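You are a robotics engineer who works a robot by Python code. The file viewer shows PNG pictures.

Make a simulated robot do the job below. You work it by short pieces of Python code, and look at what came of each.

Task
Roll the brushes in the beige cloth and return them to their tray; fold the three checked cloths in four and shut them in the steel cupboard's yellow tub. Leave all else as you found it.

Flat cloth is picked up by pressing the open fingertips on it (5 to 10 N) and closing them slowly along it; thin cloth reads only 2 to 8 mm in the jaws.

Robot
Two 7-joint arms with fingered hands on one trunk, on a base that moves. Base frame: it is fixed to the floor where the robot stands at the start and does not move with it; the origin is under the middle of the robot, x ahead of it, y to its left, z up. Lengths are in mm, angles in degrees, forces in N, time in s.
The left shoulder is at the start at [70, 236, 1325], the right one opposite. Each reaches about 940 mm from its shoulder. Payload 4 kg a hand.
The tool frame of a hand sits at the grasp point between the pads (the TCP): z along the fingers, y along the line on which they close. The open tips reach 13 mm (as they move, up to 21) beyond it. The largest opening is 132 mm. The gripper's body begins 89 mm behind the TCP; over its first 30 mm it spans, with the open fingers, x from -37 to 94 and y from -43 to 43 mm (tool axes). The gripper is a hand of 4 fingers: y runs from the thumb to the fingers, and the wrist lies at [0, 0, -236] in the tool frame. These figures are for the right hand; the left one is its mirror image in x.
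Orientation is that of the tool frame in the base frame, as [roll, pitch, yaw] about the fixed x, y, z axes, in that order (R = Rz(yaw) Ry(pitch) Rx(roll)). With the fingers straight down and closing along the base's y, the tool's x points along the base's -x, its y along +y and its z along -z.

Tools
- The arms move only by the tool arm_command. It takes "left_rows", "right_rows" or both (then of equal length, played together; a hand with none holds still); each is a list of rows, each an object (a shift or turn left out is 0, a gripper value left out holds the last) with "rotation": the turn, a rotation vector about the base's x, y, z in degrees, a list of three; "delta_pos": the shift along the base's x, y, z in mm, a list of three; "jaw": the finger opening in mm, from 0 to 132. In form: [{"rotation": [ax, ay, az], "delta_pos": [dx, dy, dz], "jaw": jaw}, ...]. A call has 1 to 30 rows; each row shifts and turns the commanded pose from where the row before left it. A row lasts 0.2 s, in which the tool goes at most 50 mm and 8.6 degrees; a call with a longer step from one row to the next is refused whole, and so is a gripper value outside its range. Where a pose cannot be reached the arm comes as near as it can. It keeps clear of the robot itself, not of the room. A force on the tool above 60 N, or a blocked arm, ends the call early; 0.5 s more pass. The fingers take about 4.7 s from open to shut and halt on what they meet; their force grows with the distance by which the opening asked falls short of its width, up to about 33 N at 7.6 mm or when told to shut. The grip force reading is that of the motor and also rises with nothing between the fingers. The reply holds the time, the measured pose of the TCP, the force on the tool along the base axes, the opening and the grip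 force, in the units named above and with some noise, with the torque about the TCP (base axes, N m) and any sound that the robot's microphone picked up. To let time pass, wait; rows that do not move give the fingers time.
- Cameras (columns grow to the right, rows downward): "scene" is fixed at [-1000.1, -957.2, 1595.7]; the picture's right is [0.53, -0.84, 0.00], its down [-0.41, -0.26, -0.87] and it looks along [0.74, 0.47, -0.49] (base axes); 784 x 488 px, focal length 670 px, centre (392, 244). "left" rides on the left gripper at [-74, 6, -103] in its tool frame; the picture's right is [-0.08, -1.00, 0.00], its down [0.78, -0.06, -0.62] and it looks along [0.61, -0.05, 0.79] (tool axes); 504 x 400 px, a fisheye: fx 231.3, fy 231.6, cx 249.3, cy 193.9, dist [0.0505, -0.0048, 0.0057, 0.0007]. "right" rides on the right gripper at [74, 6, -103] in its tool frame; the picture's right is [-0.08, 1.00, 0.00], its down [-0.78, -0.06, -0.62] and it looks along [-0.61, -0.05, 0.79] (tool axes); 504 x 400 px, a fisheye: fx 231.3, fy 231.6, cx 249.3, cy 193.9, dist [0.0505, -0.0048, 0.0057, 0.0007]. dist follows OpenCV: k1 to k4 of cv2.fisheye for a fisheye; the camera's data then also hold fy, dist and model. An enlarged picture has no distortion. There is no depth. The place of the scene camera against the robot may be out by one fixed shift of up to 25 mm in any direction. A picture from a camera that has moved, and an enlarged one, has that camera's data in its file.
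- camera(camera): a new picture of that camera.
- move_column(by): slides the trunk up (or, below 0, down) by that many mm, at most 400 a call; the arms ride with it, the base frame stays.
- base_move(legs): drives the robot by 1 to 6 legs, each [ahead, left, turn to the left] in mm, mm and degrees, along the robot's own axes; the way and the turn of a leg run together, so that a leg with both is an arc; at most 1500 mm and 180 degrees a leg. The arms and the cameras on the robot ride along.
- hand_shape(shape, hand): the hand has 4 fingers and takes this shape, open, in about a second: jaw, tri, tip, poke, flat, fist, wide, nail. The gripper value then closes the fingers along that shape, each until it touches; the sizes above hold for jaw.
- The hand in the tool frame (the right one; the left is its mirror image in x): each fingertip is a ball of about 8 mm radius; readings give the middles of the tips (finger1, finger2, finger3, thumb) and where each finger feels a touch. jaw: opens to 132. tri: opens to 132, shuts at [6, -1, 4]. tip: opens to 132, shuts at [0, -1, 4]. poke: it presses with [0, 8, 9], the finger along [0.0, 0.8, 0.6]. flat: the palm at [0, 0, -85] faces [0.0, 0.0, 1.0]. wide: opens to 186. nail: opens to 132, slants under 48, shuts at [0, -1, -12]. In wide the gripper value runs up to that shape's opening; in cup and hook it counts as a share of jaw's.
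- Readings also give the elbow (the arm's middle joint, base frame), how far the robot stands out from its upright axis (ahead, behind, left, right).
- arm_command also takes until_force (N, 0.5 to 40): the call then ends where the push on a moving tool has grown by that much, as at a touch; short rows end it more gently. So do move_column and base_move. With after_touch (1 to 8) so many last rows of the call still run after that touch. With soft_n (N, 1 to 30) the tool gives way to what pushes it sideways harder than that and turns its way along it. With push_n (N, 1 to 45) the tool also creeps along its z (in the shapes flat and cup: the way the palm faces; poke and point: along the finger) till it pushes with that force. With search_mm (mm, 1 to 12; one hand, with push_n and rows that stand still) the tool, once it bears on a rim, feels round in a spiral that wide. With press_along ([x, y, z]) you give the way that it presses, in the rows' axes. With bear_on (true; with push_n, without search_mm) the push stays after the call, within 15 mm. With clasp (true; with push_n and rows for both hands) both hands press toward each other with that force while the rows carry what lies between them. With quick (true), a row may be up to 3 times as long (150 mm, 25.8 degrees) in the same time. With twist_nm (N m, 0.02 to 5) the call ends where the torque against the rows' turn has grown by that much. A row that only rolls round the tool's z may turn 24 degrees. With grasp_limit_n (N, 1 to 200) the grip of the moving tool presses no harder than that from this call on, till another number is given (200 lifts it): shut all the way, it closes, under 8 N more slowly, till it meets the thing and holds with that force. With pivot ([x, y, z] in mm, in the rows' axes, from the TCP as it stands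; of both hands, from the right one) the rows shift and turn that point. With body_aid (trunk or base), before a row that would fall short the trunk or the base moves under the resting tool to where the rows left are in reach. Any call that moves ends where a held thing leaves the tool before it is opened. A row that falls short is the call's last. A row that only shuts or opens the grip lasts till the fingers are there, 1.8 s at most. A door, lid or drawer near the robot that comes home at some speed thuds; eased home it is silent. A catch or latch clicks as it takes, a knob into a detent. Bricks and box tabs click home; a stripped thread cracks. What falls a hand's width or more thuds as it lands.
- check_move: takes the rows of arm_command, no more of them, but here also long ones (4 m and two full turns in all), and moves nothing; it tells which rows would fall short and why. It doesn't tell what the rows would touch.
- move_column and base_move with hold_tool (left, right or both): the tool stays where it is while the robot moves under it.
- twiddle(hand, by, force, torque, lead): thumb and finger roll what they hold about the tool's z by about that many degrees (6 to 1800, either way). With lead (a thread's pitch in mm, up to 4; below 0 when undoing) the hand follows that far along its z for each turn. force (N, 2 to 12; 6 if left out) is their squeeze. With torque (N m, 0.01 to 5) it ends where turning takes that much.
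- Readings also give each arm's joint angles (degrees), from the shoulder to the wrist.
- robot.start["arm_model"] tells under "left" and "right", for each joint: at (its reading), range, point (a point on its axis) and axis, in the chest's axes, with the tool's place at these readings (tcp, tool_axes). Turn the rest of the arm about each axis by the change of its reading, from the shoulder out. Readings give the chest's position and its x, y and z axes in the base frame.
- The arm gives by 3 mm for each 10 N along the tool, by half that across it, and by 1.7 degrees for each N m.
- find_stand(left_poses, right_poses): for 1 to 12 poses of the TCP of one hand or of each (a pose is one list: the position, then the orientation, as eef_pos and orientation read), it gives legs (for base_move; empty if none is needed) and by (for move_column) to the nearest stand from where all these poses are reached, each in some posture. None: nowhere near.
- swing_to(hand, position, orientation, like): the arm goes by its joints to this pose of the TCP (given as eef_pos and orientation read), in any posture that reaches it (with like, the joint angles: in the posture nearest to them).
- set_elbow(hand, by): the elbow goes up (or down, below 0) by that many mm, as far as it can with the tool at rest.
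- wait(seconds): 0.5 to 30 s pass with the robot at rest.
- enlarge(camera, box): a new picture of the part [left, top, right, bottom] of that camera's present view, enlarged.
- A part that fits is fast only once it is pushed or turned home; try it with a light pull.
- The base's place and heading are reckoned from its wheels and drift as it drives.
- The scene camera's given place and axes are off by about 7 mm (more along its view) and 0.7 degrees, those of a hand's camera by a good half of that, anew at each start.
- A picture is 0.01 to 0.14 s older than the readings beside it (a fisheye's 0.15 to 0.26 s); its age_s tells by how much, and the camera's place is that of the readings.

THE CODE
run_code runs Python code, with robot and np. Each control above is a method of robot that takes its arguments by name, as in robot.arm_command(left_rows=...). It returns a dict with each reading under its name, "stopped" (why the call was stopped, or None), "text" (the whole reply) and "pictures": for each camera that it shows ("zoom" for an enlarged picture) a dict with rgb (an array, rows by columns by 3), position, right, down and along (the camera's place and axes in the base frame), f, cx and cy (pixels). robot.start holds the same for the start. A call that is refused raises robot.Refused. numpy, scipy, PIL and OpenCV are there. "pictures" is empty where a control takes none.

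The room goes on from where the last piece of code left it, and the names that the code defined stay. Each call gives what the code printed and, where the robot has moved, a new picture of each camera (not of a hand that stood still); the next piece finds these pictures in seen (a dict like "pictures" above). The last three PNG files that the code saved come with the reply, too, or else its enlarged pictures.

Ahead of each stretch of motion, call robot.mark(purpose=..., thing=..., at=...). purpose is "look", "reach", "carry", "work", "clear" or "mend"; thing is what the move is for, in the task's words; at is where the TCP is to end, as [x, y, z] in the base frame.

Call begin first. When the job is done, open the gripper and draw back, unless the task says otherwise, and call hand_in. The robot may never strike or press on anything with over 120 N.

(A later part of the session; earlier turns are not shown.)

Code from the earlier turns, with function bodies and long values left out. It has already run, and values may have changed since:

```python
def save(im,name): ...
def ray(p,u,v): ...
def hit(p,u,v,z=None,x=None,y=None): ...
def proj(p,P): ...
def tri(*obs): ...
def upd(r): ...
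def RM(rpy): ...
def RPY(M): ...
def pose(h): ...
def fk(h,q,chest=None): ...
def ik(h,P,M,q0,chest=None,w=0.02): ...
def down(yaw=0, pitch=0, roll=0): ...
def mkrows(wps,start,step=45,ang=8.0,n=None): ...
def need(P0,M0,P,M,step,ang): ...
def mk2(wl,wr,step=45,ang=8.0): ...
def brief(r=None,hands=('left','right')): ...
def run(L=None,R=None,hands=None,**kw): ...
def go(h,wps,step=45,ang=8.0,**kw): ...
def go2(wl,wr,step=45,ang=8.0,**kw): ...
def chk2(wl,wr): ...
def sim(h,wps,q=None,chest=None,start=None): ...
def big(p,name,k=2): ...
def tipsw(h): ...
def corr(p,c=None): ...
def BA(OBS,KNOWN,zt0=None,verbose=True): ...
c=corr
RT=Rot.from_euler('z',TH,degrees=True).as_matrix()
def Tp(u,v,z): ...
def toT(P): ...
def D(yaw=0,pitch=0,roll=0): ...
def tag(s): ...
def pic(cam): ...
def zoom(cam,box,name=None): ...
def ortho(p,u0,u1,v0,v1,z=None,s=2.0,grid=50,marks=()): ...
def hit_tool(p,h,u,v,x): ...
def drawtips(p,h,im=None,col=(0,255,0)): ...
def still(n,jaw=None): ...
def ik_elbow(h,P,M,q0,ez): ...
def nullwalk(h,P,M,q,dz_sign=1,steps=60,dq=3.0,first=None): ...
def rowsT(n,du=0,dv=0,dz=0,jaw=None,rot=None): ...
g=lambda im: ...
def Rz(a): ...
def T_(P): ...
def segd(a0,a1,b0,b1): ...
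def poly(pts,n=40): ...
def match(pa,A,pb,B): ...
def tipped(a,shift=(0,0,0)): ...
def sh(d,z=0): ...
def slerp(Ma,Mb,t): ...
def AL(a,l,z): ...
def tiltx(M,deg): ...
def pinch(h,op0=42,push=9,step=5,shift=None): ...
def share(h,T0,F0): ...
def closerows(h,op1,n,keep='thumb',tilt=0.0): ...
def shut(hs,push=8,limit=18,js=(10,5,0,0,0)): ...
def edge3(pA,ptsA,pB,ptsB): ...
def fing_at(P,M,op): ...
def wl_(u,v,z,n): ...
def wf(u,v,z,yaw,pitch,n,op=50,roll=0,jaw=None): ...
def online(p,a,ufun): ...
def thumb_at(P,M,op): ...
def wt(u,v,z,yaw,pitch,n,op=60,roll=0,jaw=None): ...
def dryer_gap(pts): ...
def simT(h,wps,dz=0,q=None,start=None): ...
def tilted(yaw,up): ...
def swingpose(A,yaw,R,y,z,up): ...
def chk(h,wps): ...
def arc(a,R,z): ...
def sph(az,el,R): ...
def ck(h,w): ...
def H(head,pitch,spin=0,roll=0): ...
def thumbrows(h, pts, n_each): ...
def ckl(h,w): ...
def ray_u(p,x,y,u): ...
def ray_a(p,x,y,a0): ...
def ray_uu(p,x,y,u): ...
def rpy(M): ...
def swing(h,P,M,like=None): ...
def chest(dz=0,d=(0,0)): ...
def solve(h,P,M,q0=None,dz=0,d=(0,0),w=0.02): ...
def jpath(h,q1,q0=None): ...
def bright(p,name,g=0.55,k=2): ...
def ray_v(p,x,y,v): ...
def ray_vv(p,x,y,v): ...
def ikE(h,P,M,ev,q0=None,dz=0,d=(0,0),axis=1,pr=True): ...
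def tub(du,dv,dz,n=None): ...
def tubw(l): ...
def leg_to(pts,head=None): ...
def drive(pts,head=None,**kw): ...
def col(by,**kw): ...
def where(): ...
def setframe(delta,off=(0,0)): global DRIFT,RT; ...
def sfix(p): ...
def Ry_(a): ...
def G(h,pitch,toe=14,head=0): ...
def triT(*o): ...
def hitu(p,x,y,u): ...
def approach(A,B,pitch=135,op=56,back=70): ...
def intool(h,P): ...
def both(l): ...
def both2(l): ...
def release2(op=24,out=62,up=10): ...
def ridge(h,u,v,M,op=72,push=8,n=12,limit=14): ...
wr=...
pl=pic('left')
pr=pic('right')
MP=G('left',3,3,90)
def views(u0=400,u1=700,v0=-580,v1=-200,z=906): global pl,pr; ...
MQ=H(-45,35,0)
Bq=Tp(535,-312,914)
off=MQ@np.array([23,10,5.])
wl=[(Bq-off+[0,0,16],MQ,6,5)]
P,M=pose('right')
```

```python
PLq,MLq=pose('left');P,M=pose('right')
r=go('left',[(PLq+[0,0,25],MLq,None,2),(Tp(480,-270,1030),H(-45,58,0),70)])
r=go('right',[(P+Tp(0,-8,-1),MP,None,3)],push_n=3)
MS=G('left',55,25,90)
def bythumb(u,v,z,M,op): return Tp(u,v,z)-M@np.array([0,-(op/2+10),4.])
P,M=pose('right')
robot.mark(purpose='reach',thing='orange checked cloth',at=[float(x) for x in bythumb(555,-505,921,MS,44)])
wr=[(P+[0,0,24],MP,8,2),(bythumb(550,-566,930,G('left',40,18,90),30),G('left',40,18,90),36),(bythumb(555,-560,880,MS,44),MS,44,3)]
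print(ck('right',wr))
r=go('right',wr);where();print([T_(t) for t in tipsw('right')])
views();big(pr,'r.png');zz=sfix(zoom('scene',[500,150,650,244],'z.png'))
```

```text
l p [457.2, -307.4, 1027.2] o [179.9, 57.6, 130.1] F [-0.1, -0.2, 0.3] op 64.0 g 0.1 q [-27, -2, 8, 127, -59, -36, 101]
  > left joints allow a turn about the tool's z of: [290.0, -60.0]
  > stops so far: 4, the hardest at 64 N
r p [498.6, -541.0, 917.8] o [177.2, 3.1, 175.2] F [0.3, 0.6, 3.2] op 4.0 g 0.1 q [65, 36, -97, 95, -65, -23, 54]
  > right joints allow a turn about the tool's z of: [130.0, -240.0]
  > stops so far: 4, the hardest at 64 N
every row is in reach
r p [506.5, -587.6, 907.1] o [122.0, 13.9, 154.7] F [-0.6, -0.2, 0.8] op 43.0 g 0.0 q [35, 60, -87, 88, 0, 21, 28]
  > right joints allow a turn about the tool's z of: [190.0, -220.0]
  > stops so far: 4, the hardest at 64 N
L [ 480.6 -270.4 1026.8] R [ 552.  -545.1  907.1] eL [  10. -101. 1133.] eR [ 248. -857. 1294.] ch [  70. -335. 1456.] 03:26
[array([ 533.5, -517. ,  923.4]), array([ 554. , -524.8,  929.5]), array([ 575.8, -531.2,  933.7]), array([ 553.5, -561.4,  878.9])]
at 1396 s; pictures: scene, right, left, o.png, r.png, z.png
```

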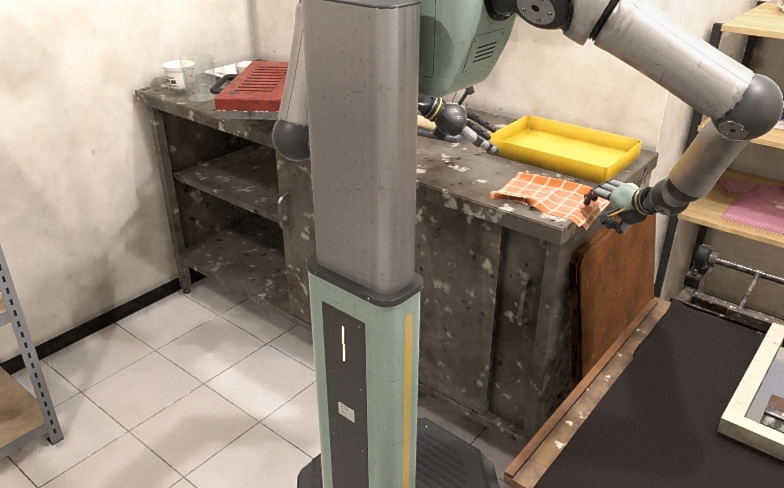

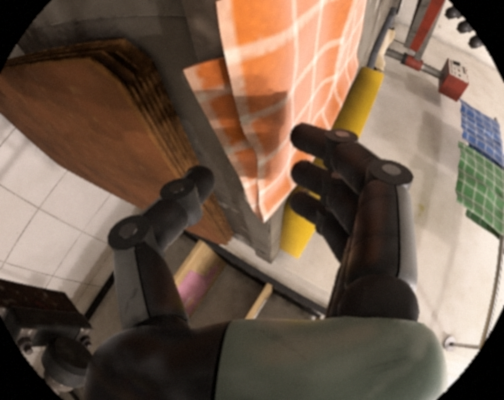

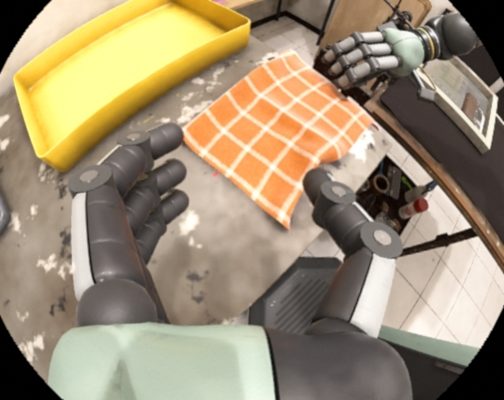

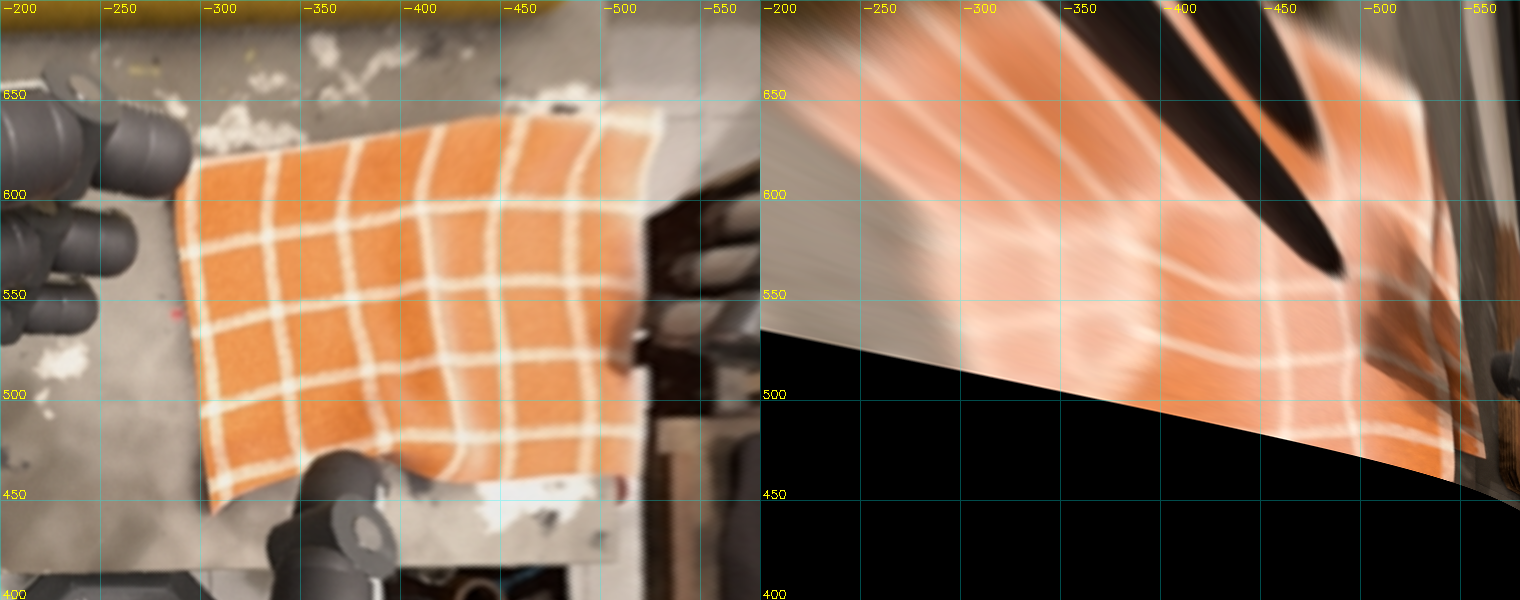

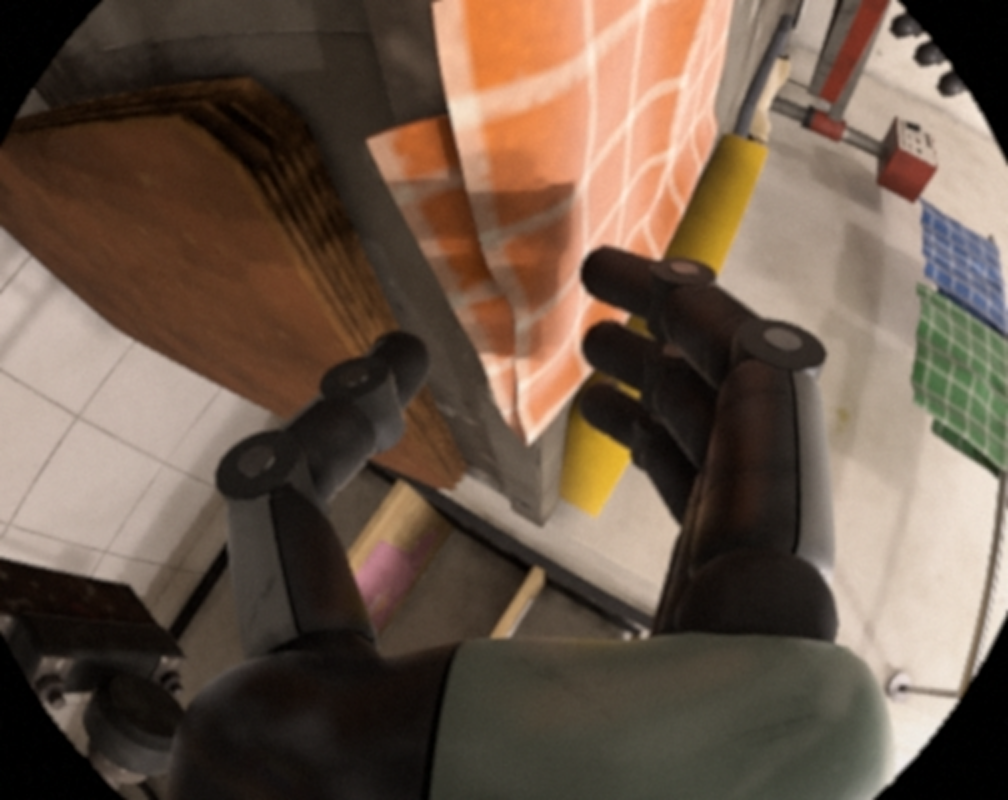

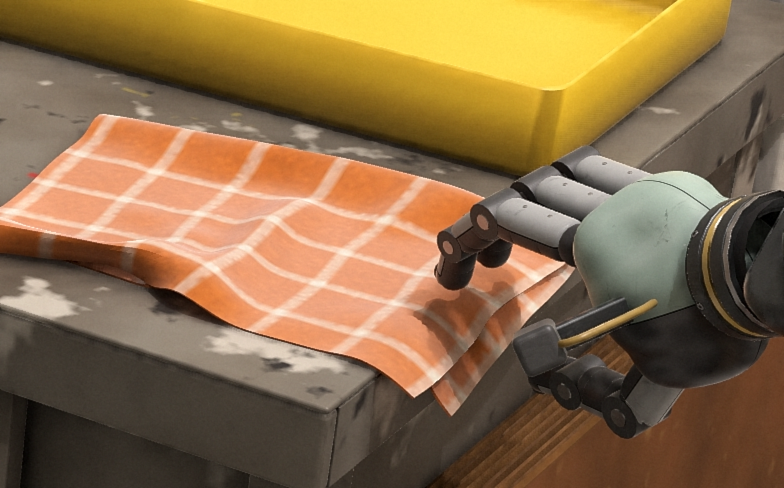

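```python
print(triT((c(pr),184,70),(c(zz),452,415)),triT((c(pr),264,222),(c(zz),572,268)),triT((c(pr),218,1),(c(zz),415,398)))
print('thumb by scene+cam',triT((c(pr),201,180),(c(zz),590,365)))
def hitv(p,x,y,v):
    o,d=ray(c(p),x,y);o=RT.T@o;d=RT.T@d;return (o+d*(v-o[1])/d[1]).round(1)
for v in (-525,-535,-545): print(v,hitv(pr,184,70,v),hitv(pr,232,160,v),hitv(pr,250,205,v))
print('end face lower edge',[T_(hit(c(pr),x,y,z=860)) for x,y in [(182,15),(212,165),(258,255)]],'upper',[T_(hit(c(pr),x,y,z=902)) for x,y in [(279,240)]])
```

```text
(array([ 487.5, -549.9,  878.1]), [6.9, 6.9]) (array([ 565.2, -563.3,  922.6]), [6.3, 6.3]) (array([ 460.2, -544.2,  896.4]), [6.3, 6.3])
thumb by scene+cam (array([ 600.4, -557.7,  856.9]), [15.5, 15.5])
-525 [ 505.9 -525.   857. ] [ 575.7 -525.   877.3] [ 642.7 -525.   887.3]
-535 [ 496.6 -535.   870. ] [ 556.4 -535.   887.4] [ 613.9 -535.   896. ]
-545 [ 487.3 -545.   883.1] [ 537.2 -545.   897.6] [ 585.  -545.   904.7]
end face lower edge [array([ 477., -519.,  860.]), array([ 587.4, -530.6,  860. ]), array([1057.2, -494.8,  860. ])] upper [array([ 907.9, -469.6,  902. ])]
at 1396 s; pictures: none, as the robot has not moved
```

```python
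op=58
wr=[(bythumb(555,-552,868,MS,op),MS,op,3),(bythumb(555,-522,870,MS,op),MS,op,4)]
r=go('right',wr,until_force=3)
print([T_(t) for t in tipsw('right')])
if not r['stopped']:
    r=go('right',[(bythumb(555,-522,905,MS,op),MS,op,4),(bythumb(555,-517,920,MS,op),MS,op,2),(bythumb(555,-503,922,MS,op),MS,op,3)],until_force=3)
    print([T_(t) for t in tipsw('right')])
pr=pic('right');big(pr,'r.png');zz=sfix(zoom('scene',[500,150,650,244],'z.png'))
```

```text
STOPPED: stopped in row 7 (right hand): the force on the tool changed by as much as was asked; the commanded pose now lies on the row's line, as far along as the tool got
r p [511.4, -547.3, 903.9] o [122.3, 14.1, 154.3] F [0.2, -0.6, 0.2] op 58.2 g 0.1 q [36, 57, -89, 90, 2, 15, 29]
  > right joints allow a turn about the tool's z of: [200.0, -220.0]
  > stops so far: 4, the hardest at 64 N
  > stopped in row 7 (right hand): the force on the tool changed by as much as was asked; the commanded pose now lies on the row's line, as far along as the tool got
[array([ 534.7, -471.3,  926.3]), array([ 555.7, -480.3,  931.5]), array([ 576.6, -488.1,  937.8]), array([ 555. , -523.9,  870.5])]
at 1399 s; pictures: scene, right, r.png, z.png
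```

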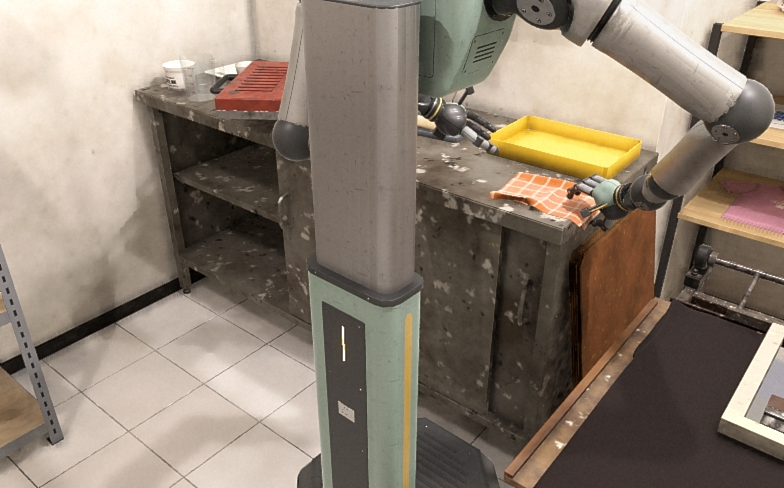

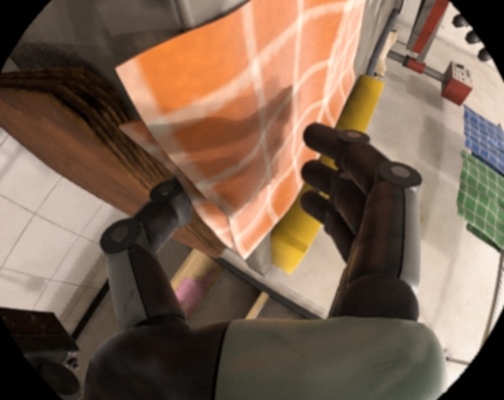

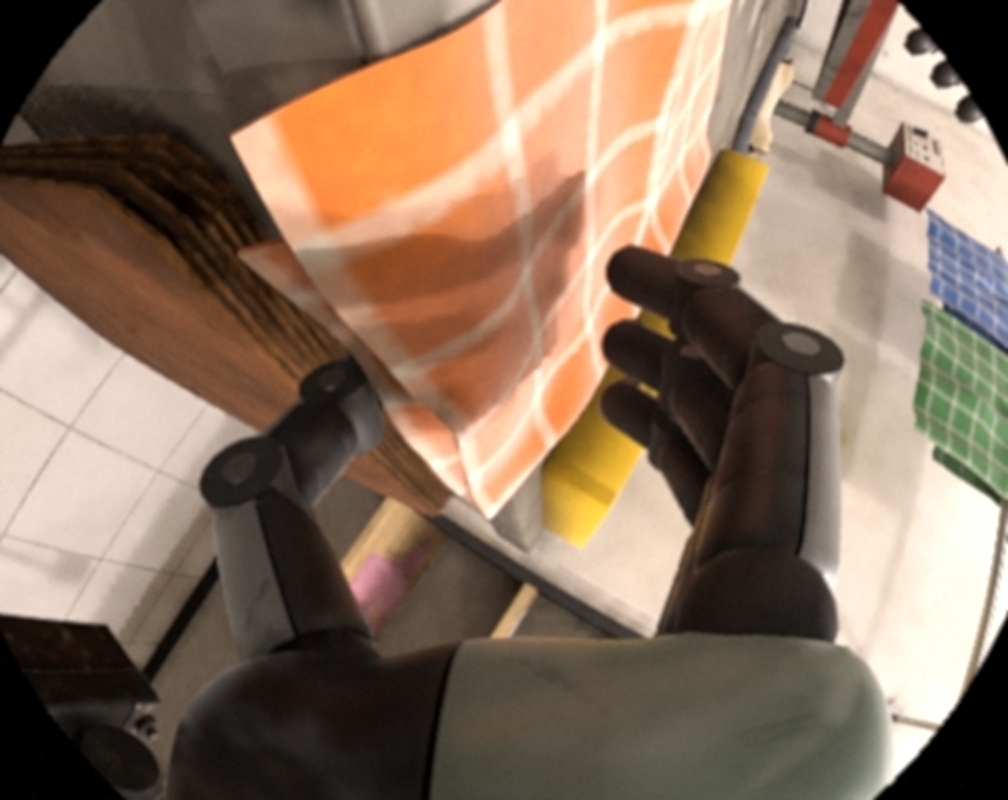

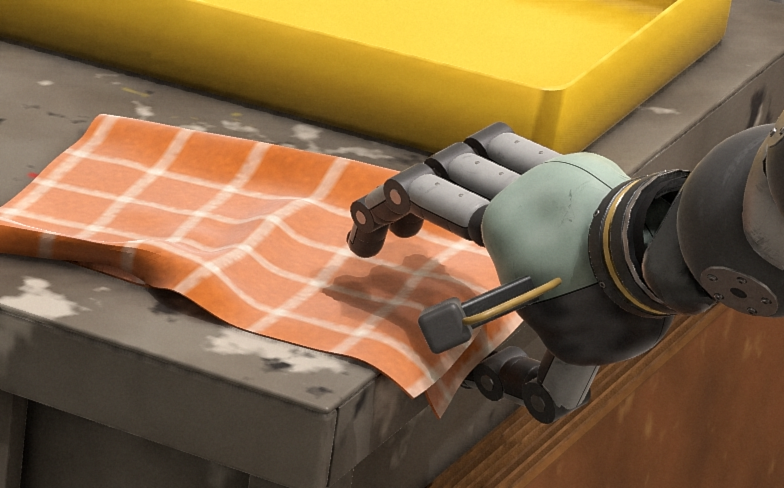

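```python
r=go('right',[(bythumb(555,-525.5,880,MS,op),MS,op,1),(bythumb(555,-525.5,905,MS,op),MS,op,3),(bythumb(555,-520,919,MS,op),MS,op,2),(bythumb(555,-504,922,MS,op),MS,op,3)],until_force=4)
print([T_(t) for t in tipsw('right')])
pr=pic('right');big(pr,'r.png');zz=sfix(zoom('scene',[500,150,650,244],'z.png'))
```

```text
r p [512.4, -528.0, 955.6] o [122.6, 14.2, 154.6] F [-0.3, -0.3, -0.1] op 57.5 g 0.0 q [38, 61, -87, 101, -3, 9, 30]
  > right joints allow a turn about the tool's z of: [150.0, -220.0]
  > stops so far: 4, the hardest at 64 N
[array([ 534. , -451.9,  977.8]), array([ 555. , -460.8,  983.1]), array([ 576. , -468.5,  989.4]), array([ 554.7, -504.5,  923. ])]
at 1402 s; pictures: scene, right, r.png, z.png
```

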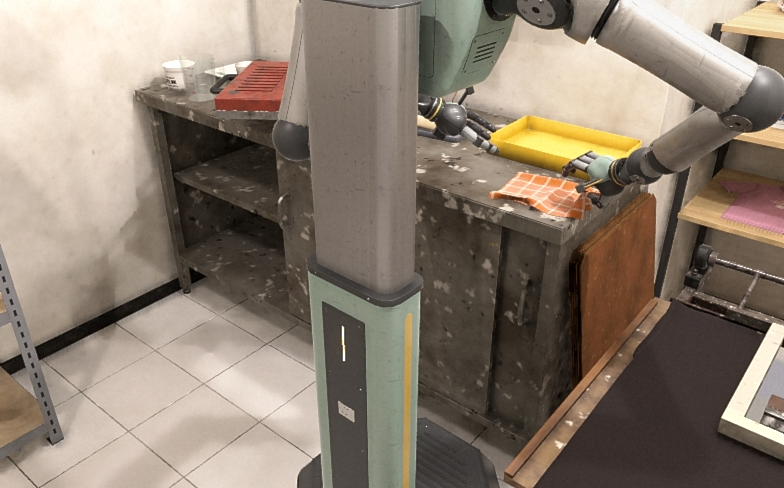

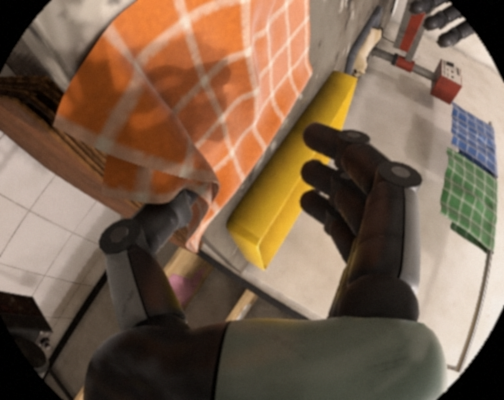

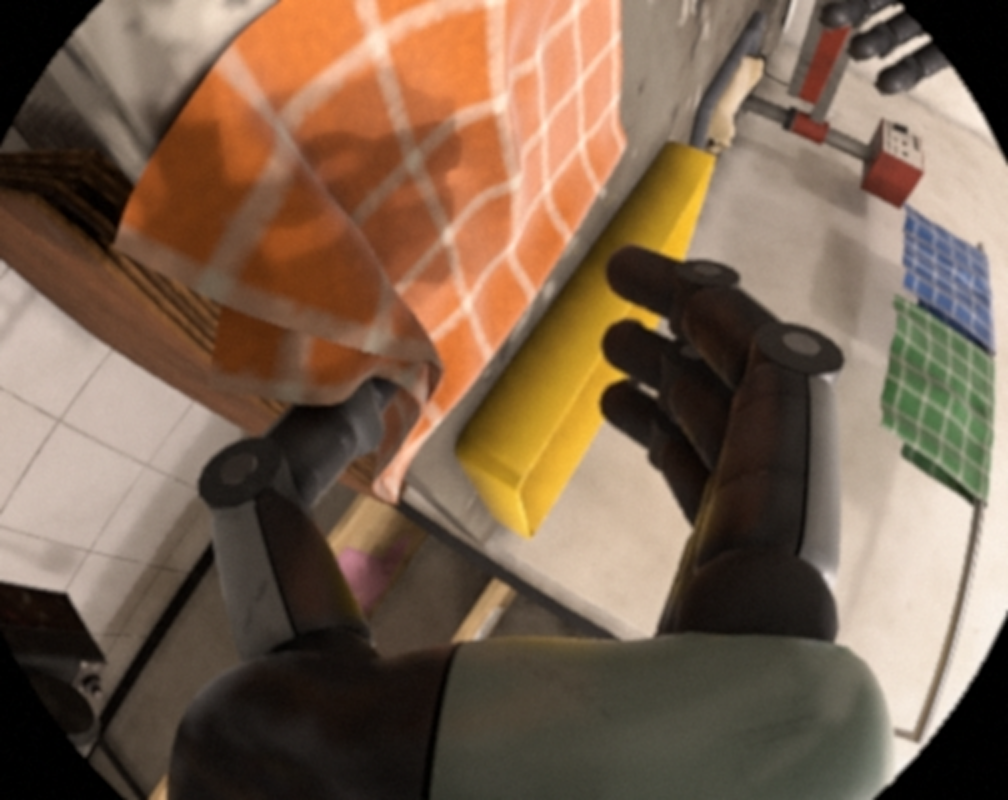

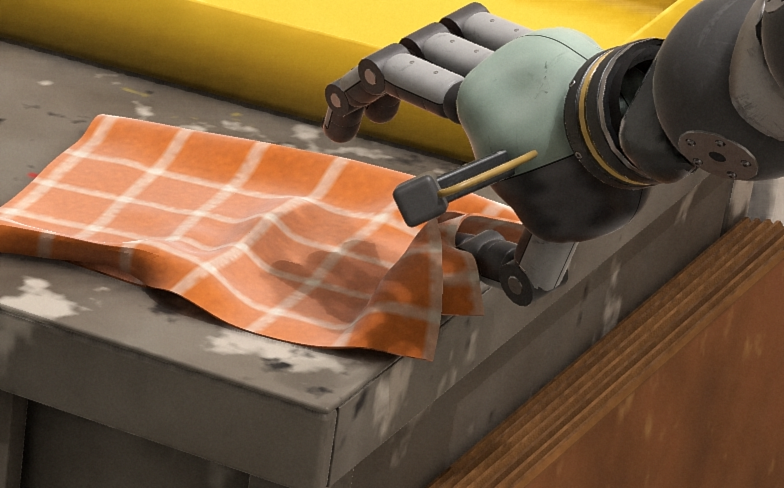

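```python
r=go('right',[(bythumb(555,-491,919,MS,op),MS,op,3)],until_force=4)
print([T_(t) for t in tipsw('right')])
pr=pic('right');big(pr,'r.png');zz=sfix(zoom('scene',[550,170,630,220],'z.png'));pl=pic('left');zl=zoom('left',[270,20,390,140],'zl.png')
```

```text
r p [513.5, -514.0, 953.0] o [122.6, 14.2, 154.6] F [0.0, -0.2, 0.0] op 57.5 g 0.2 q [38, 60, -87, 101, -3, 7, 30]
  > right joints allow a turn about the tool's z of: [150.0, -220.0]
  > stops so far: 4, the hardest at 64 N
[array([ 534. , -437.9,  975.2]), array([ 555. , -446.8,  980.5]), array([ 576. , -454.5,  986.8]), array([ 554.7, -490.5,  920.4])]
at 1403 s; pictures: scene, right, r.png, z.png, zl.png
```

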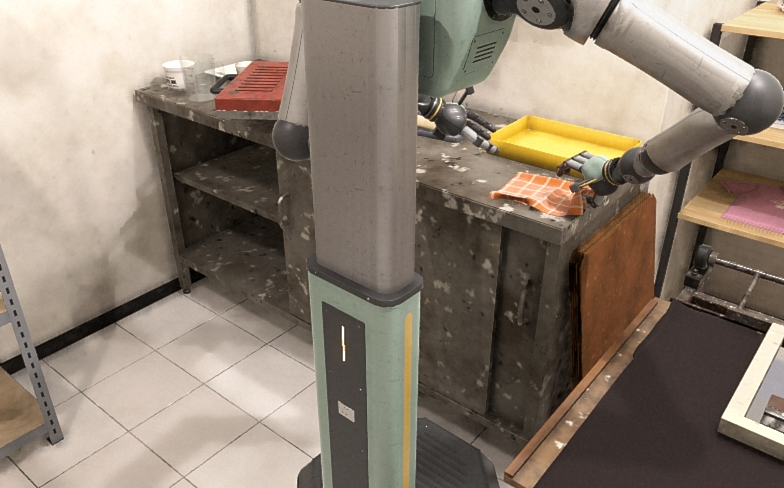

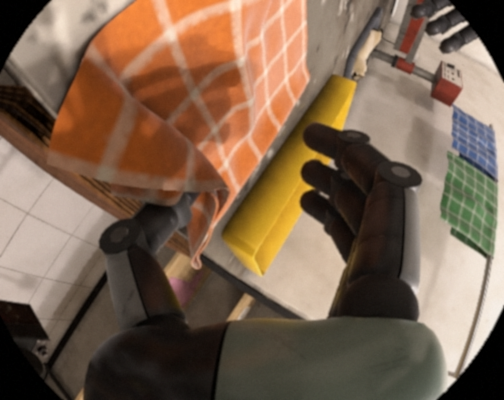

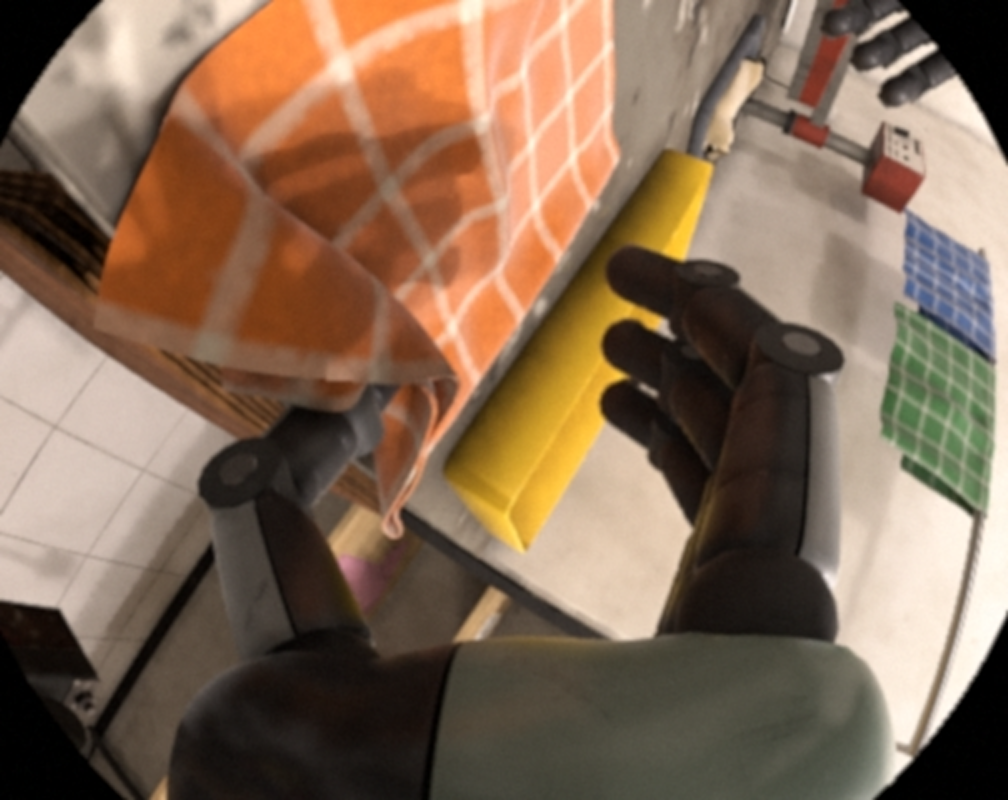

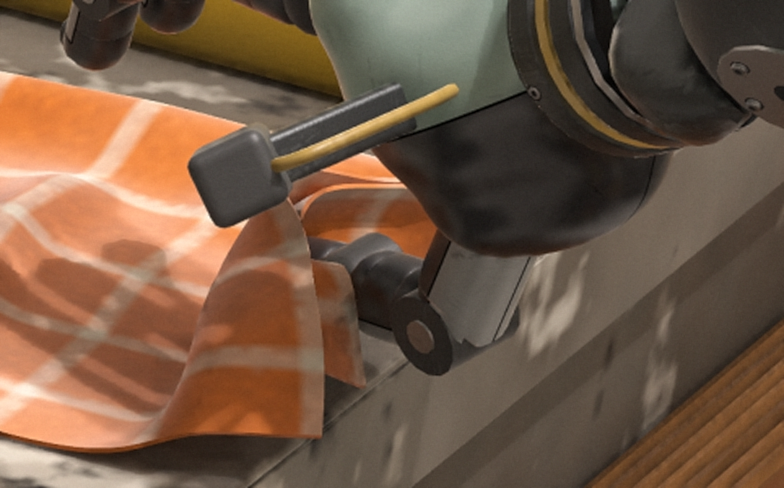

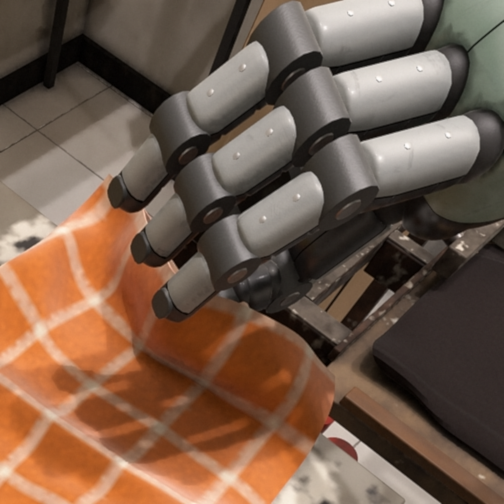

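```python
wr=[(bythumb(555,-490,923,MS,o),MS,o,2) for o in (46,34,22,10)]+[(bythumb(555,-490,925,MS,2),MS,0,2),(None,None,0,3)]
r=go('right',wr,grasp_limit_n=13)
pr=pic('right');big(pr,'r0.png')
P,M=pose('right')
robot.mark(purpose='carry',thing='orange checked cloth',at=[float(x) for x in Tp(800,-280,1150)])
r=go('right',[(P+Tp(0,20,55),G('left',45,25,90),None,5)]);where()
pr=pic('right');big(pr,'r.png');zz=sfix(zoom('scene',[480,130,630,224],'z.png'))
```

```text
r p [512.9, -529.5, 935.9] o [122.3, 13.7, 154.5] F [0.2, 0.3, 0.3] op 0.0 g 13.1 q [37, 59, -87, 97, -2, 11, 30]
  > right joints allow a turn about the tool's z of: [150.0, -220.0]
  > stops so far: 4, the hardest at 64 N
r p [514.0, -509.0, 991.3] o [132.2, 17.5, 157.0] F [0.5, 0.3, -0.1] op 0.0 g 13.2 q [45, 63, -87, 112, -12, -8, 32]
  > right joints allow a turn about the tool's z of: [140.0, -210.0]
  > stops so far: 4, the hardest at 64 N
L [ 480.6 -270.1 1026.7] R [ 553.2 -466.1  991.3] eL [  10. -101. 1133.] eR [ 266. -864. 1325.] ch [  70. -334. 1456.] 03:28
at 1409 s; pictures: scene, right, r0.png, r.png, z.png
```

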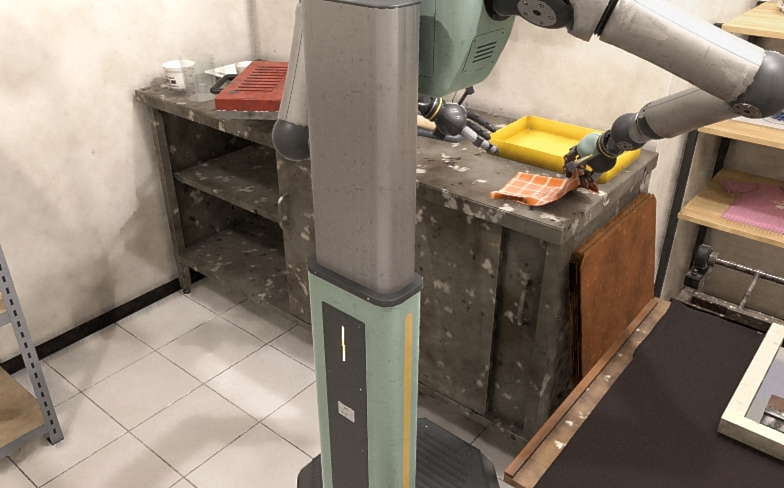

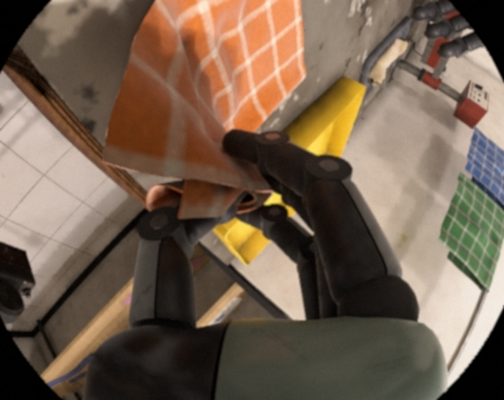

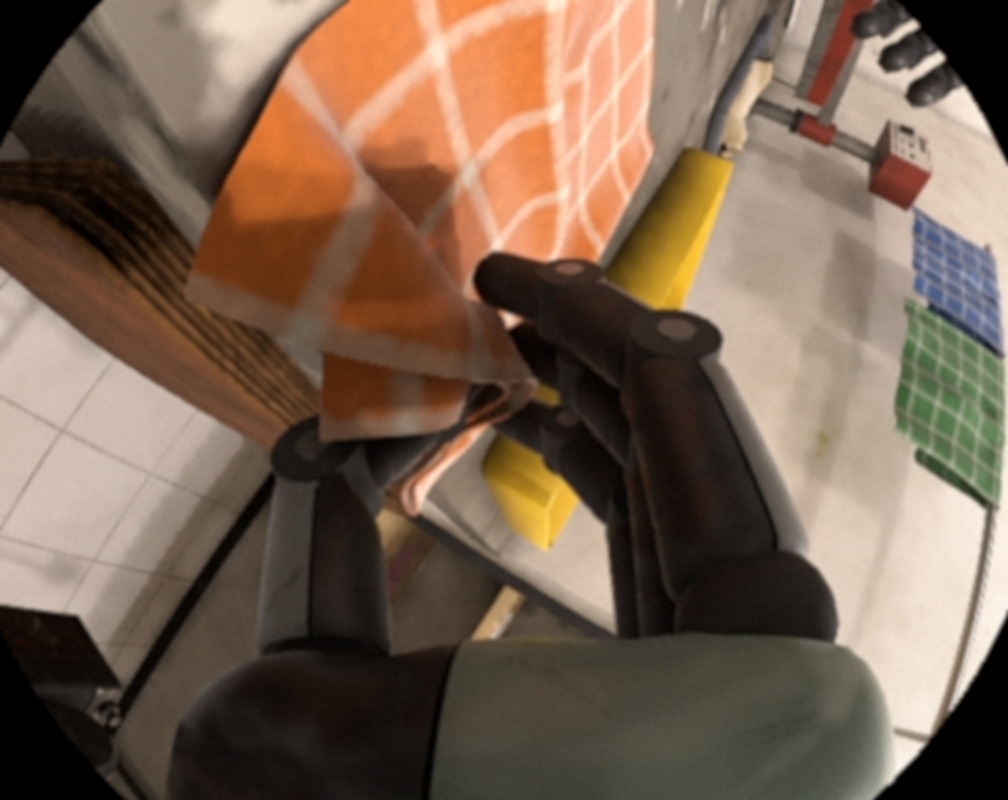

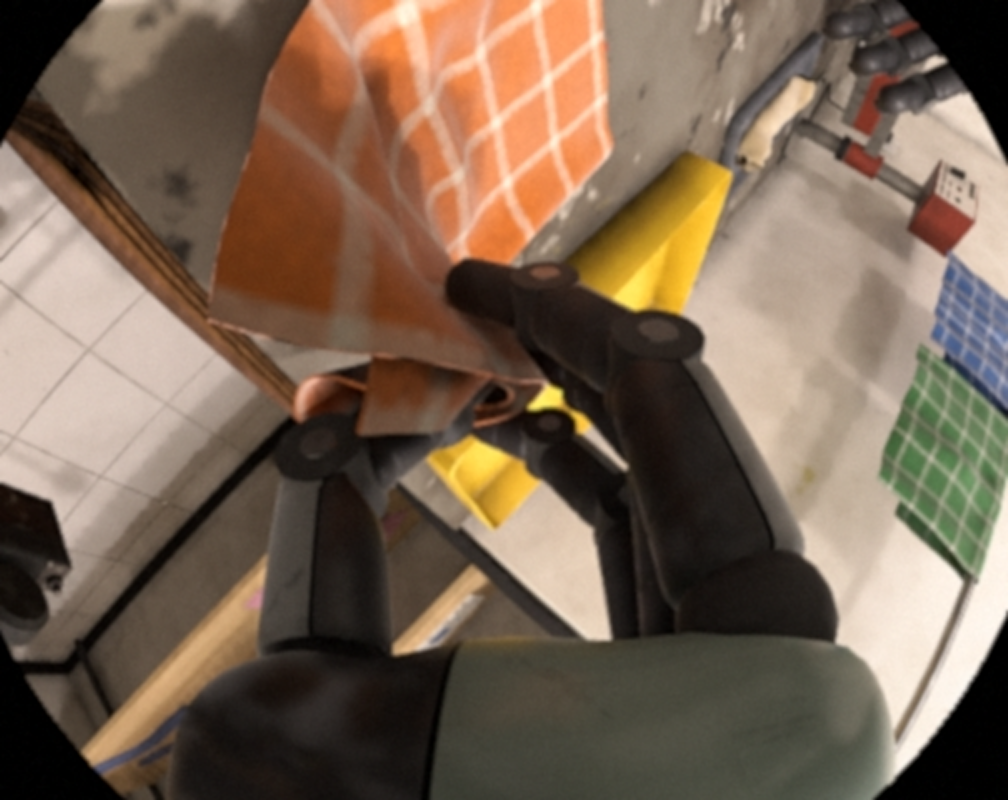

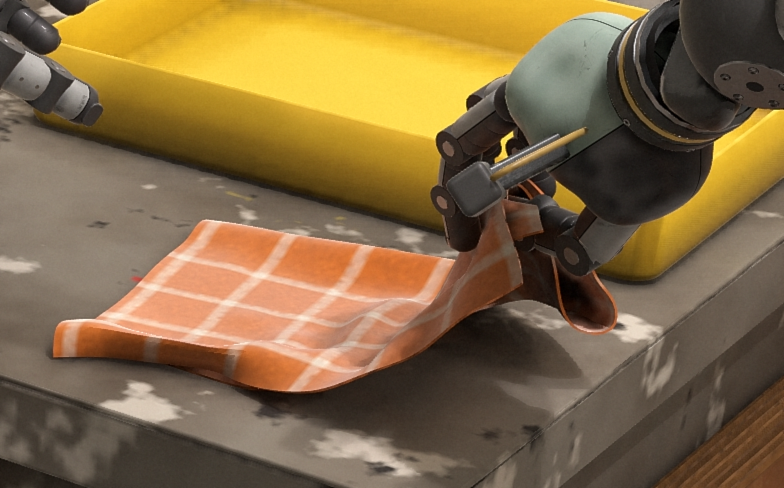

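```python
wr=[(Tp(555,-410,1080),G('left',38,25,90),None,4),(Tp(560,-385,1200),G('left',35,28,90),None,5)]
print(ck('right',wr));simT('right',wr+[(Tp(812,-280,1200),G('left',35,35,90)),(Tp(812,-170,1030),G('left',35,35,90)),(Tp(812,-260,945),G('left',50,35,90))])
r=go('right',wr);where()
pl=pic('left');big(pl,'l.png');pr=pic('right');big(pr,'r.png');zz=sfix(zoom('scene',[460,50,700,200],'z.png'))
```

```text
every row is in reach
[ 555. -410. 1080.] [ 57.  58. -83. 124. -32. -25.  49.] 0.0 0.0 elbow [ 313. -848. 1345.] [892, 712]
[ 560. -385. 1200.] [ 75.  51. -77. 133. -56. -27.  77.] 0.0 0.0 elbow [ 367. -825. 1400.] [892, 723]
[ 812. -280. 1200.] [ 80.  19. -81.  77. -44. -20.  54.] 0.0 0.0 elbow [ 468. -659. 1401.] [865, 646]
[ 812. -170. 1030.] [ 67.  -3. -91.  46. -24. -16.  43.] 0.1 0.0 elbow [ 454. -523. 1322.] [719, 484]
[ 812. -260.  945.] [ 55.   6. -91.  40.  -6.   6.  39.] 0.1 0.0 elbow [ 422. -579. 1257.] [752, 580]
r p [527.7, -428.5, 1199.4] o [141.6, 22.7, 158.4] F [0.1, 0.1, -0.3] op 0.0 g 13.2 q [74, 51, -76, 134, -57, -28, 77]
  > right joints allow a turn about the tool's z of: [90.0, -250.0]
  > stops so far: 4, the hardest at 64 N
L [ 480.6 -269.5 1026.8] R [ 560.4 -384.8 1199.4] eL [   9. -103. 1134.] eR [ 366. -823. 1396.] ch [  71. -333. 1457.] 03:29
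at 1412 s; pictures: scene, right, l.png, r.png, z.png
```

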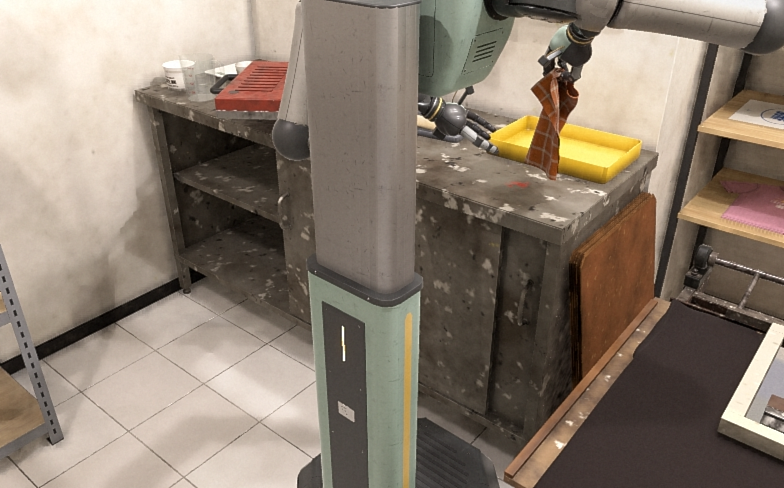

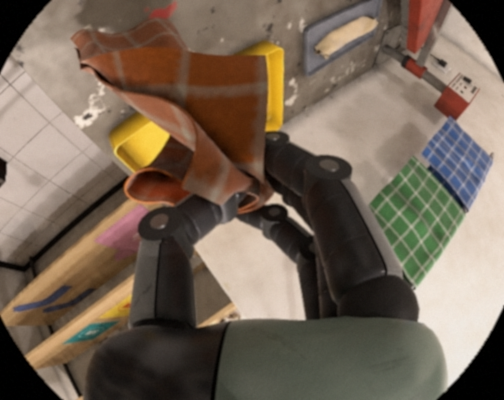

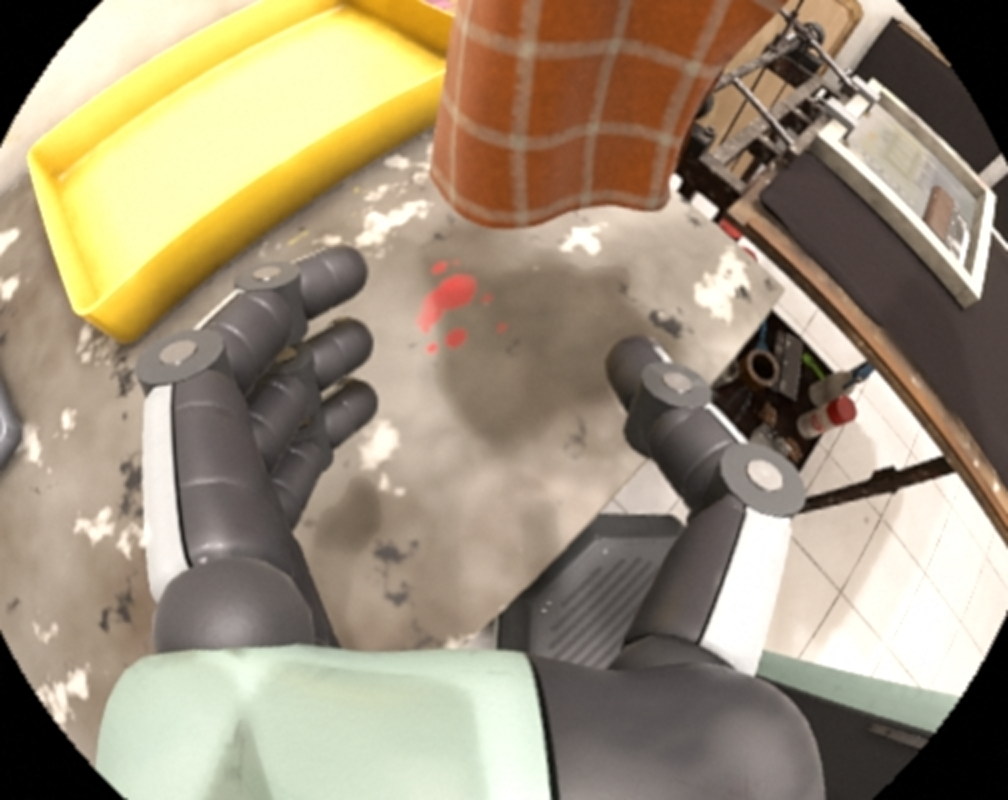

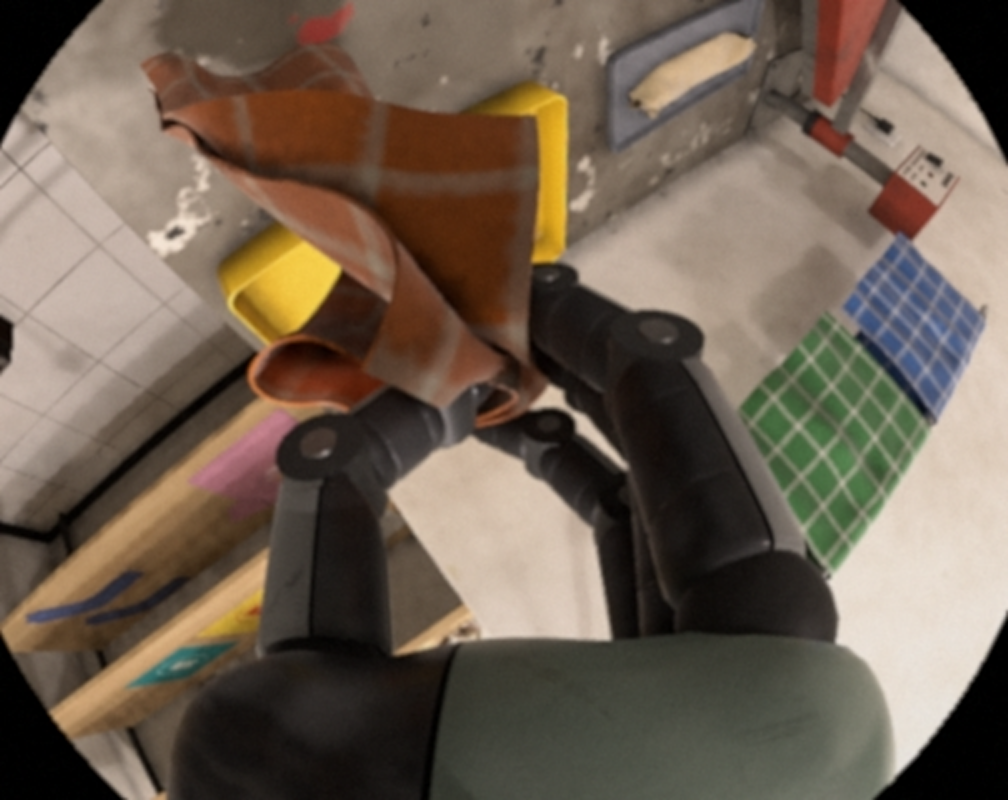

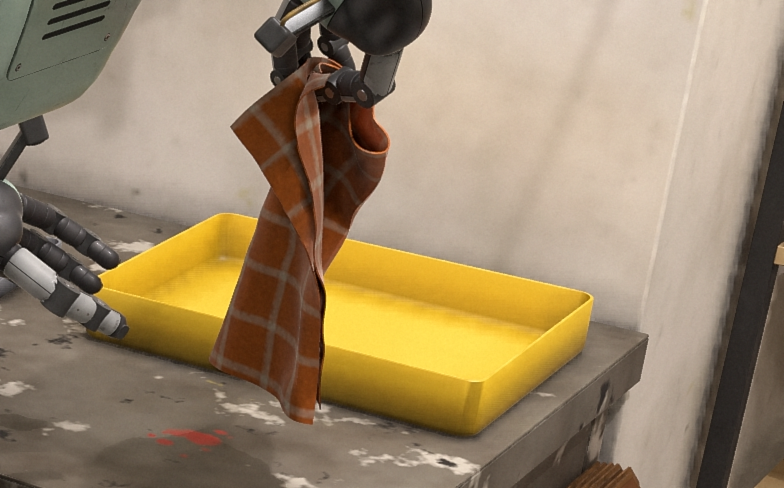

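```python
print('near corner',triT((c(pl),334,103.5),(c(zz),313,422)),triT((c(pl),334,103.5),(c(pr),72,33)))
print('bend',triT((c(pl),250,112),(c(pr),163,23)),'end',triT((c(pl),215,88),(c(pr),187,48)))
print('tub left cam',[T_(hit(c(pl),x/2,y/2,z=950)) for x,y in [(84,308),(30,157),(250,170),(150,75),(440,60)]])
print('tub right cam',[T_(hit(c(pr),x/2,y/2,z=950)) for x,y in [(563,95),(563,255),(228,293),(268,340)]])
print('tub scene',[T_(hit(c(zz),x,y,z=950)) for x,y in [(478,381),(593,294),(222,213)]])
```

```text
near corner (array([ 511.9, -445. ,  955.5]), [8.7, 8.7]) (array([ 510.5, -432. ,  959. ]), [5.8, 5.8])
bend (array([ 550.5, -338.3,  971.6]), [4.4, 4.4]) end (array([ 587.6, -324.9,  985.7]), [5.8, 5.8])
tub left cam [array([ 687.2, -139.1,  950. ]), array([ 904.5, -129.8,  950. ]), array([ 694.8, -269.2,  950. ]), array([ 896.2, -255.6,  950. ]), array([ 703.7, -427.1,  950. ])]
tub right cam [array([ 691.5, -129.3,  950. ]), array([ 945.3, -117. ,  950. ]), array([ 698. , -477.6,  950. ]), array([ 771.7, -480.4,  950. ])]
tub scene [array([ 694.8, -500.6,  950. ]), array([ 940. , -496.8,  950. ]), array([ 928.3, -145.5,  950. ])]
at 1412 s; pictures: none, as the robot has not moved
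```

```python
wr=[(Tp(690,-365,1218),G('left',35,20,68),None,4),(Tp(818,-335,1212),G('left',35,14,45),None,5),(Tp(818,-335,1160),G('left',35,14,45),None,3)]
print(ck('right',wr));simT('right',wr+[(Tp(815,-160,1030),G('left',35,35,90))])
r=go('right',wr);where()
pl=pic('left');big(pl,'l.png');pr=pic('right');big(pr,'r.png');zz=sfix(zoom('scene',[470,50,670,190],'z.png'))
```

```text
every row is in reach
[ 690. -365. 1218.] [ 81.  35. -76. 107. -65. -26.  89.] 0.0 0.0 elbow [ 433. -746. 1415.] [891, 696]
[ 818. -335. 1212.] [ 84.  16. -78.  71. -64. -27.  93.] 0.0 0.0 elbow [ 477. -635. 1429.] [858, 666]
[ 818. -335. 1160.] [ 80.  16. -80.  70. -57. -28.  90.] 0.0 0.0 elbow [ 474. -637. 1402.] [851, 640]
[ 815. -160. 1030.] [  71.   -6. -102.   43.  -22.  -12.   53.] 0.1 0.0 elbow [ 459. -505. 1340.] [710, 476]
r p [788.6, -399.0, 1160.8] o [144.0, 11.3, 122.4] F [0.2, 0.3, -0.4] op 0.0 g 13.3 q [80, 16, -81, 72, -57, -28, 91]
  > right joints allow a turn about the tool's z of: [200.0, -310.0]
  > stops so far: 4, the hardest at 64 N
L [ 480.6 -269.  1026.8] R [ 818.1 -334.5 1160.8] eL [   9. -103. 1134.] eR [ 473. -640. 1404.] ch [  72. -333. 1457.] 03:30
at 1418 s; pictures: scene, right, l.png, r.png, z.png
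```

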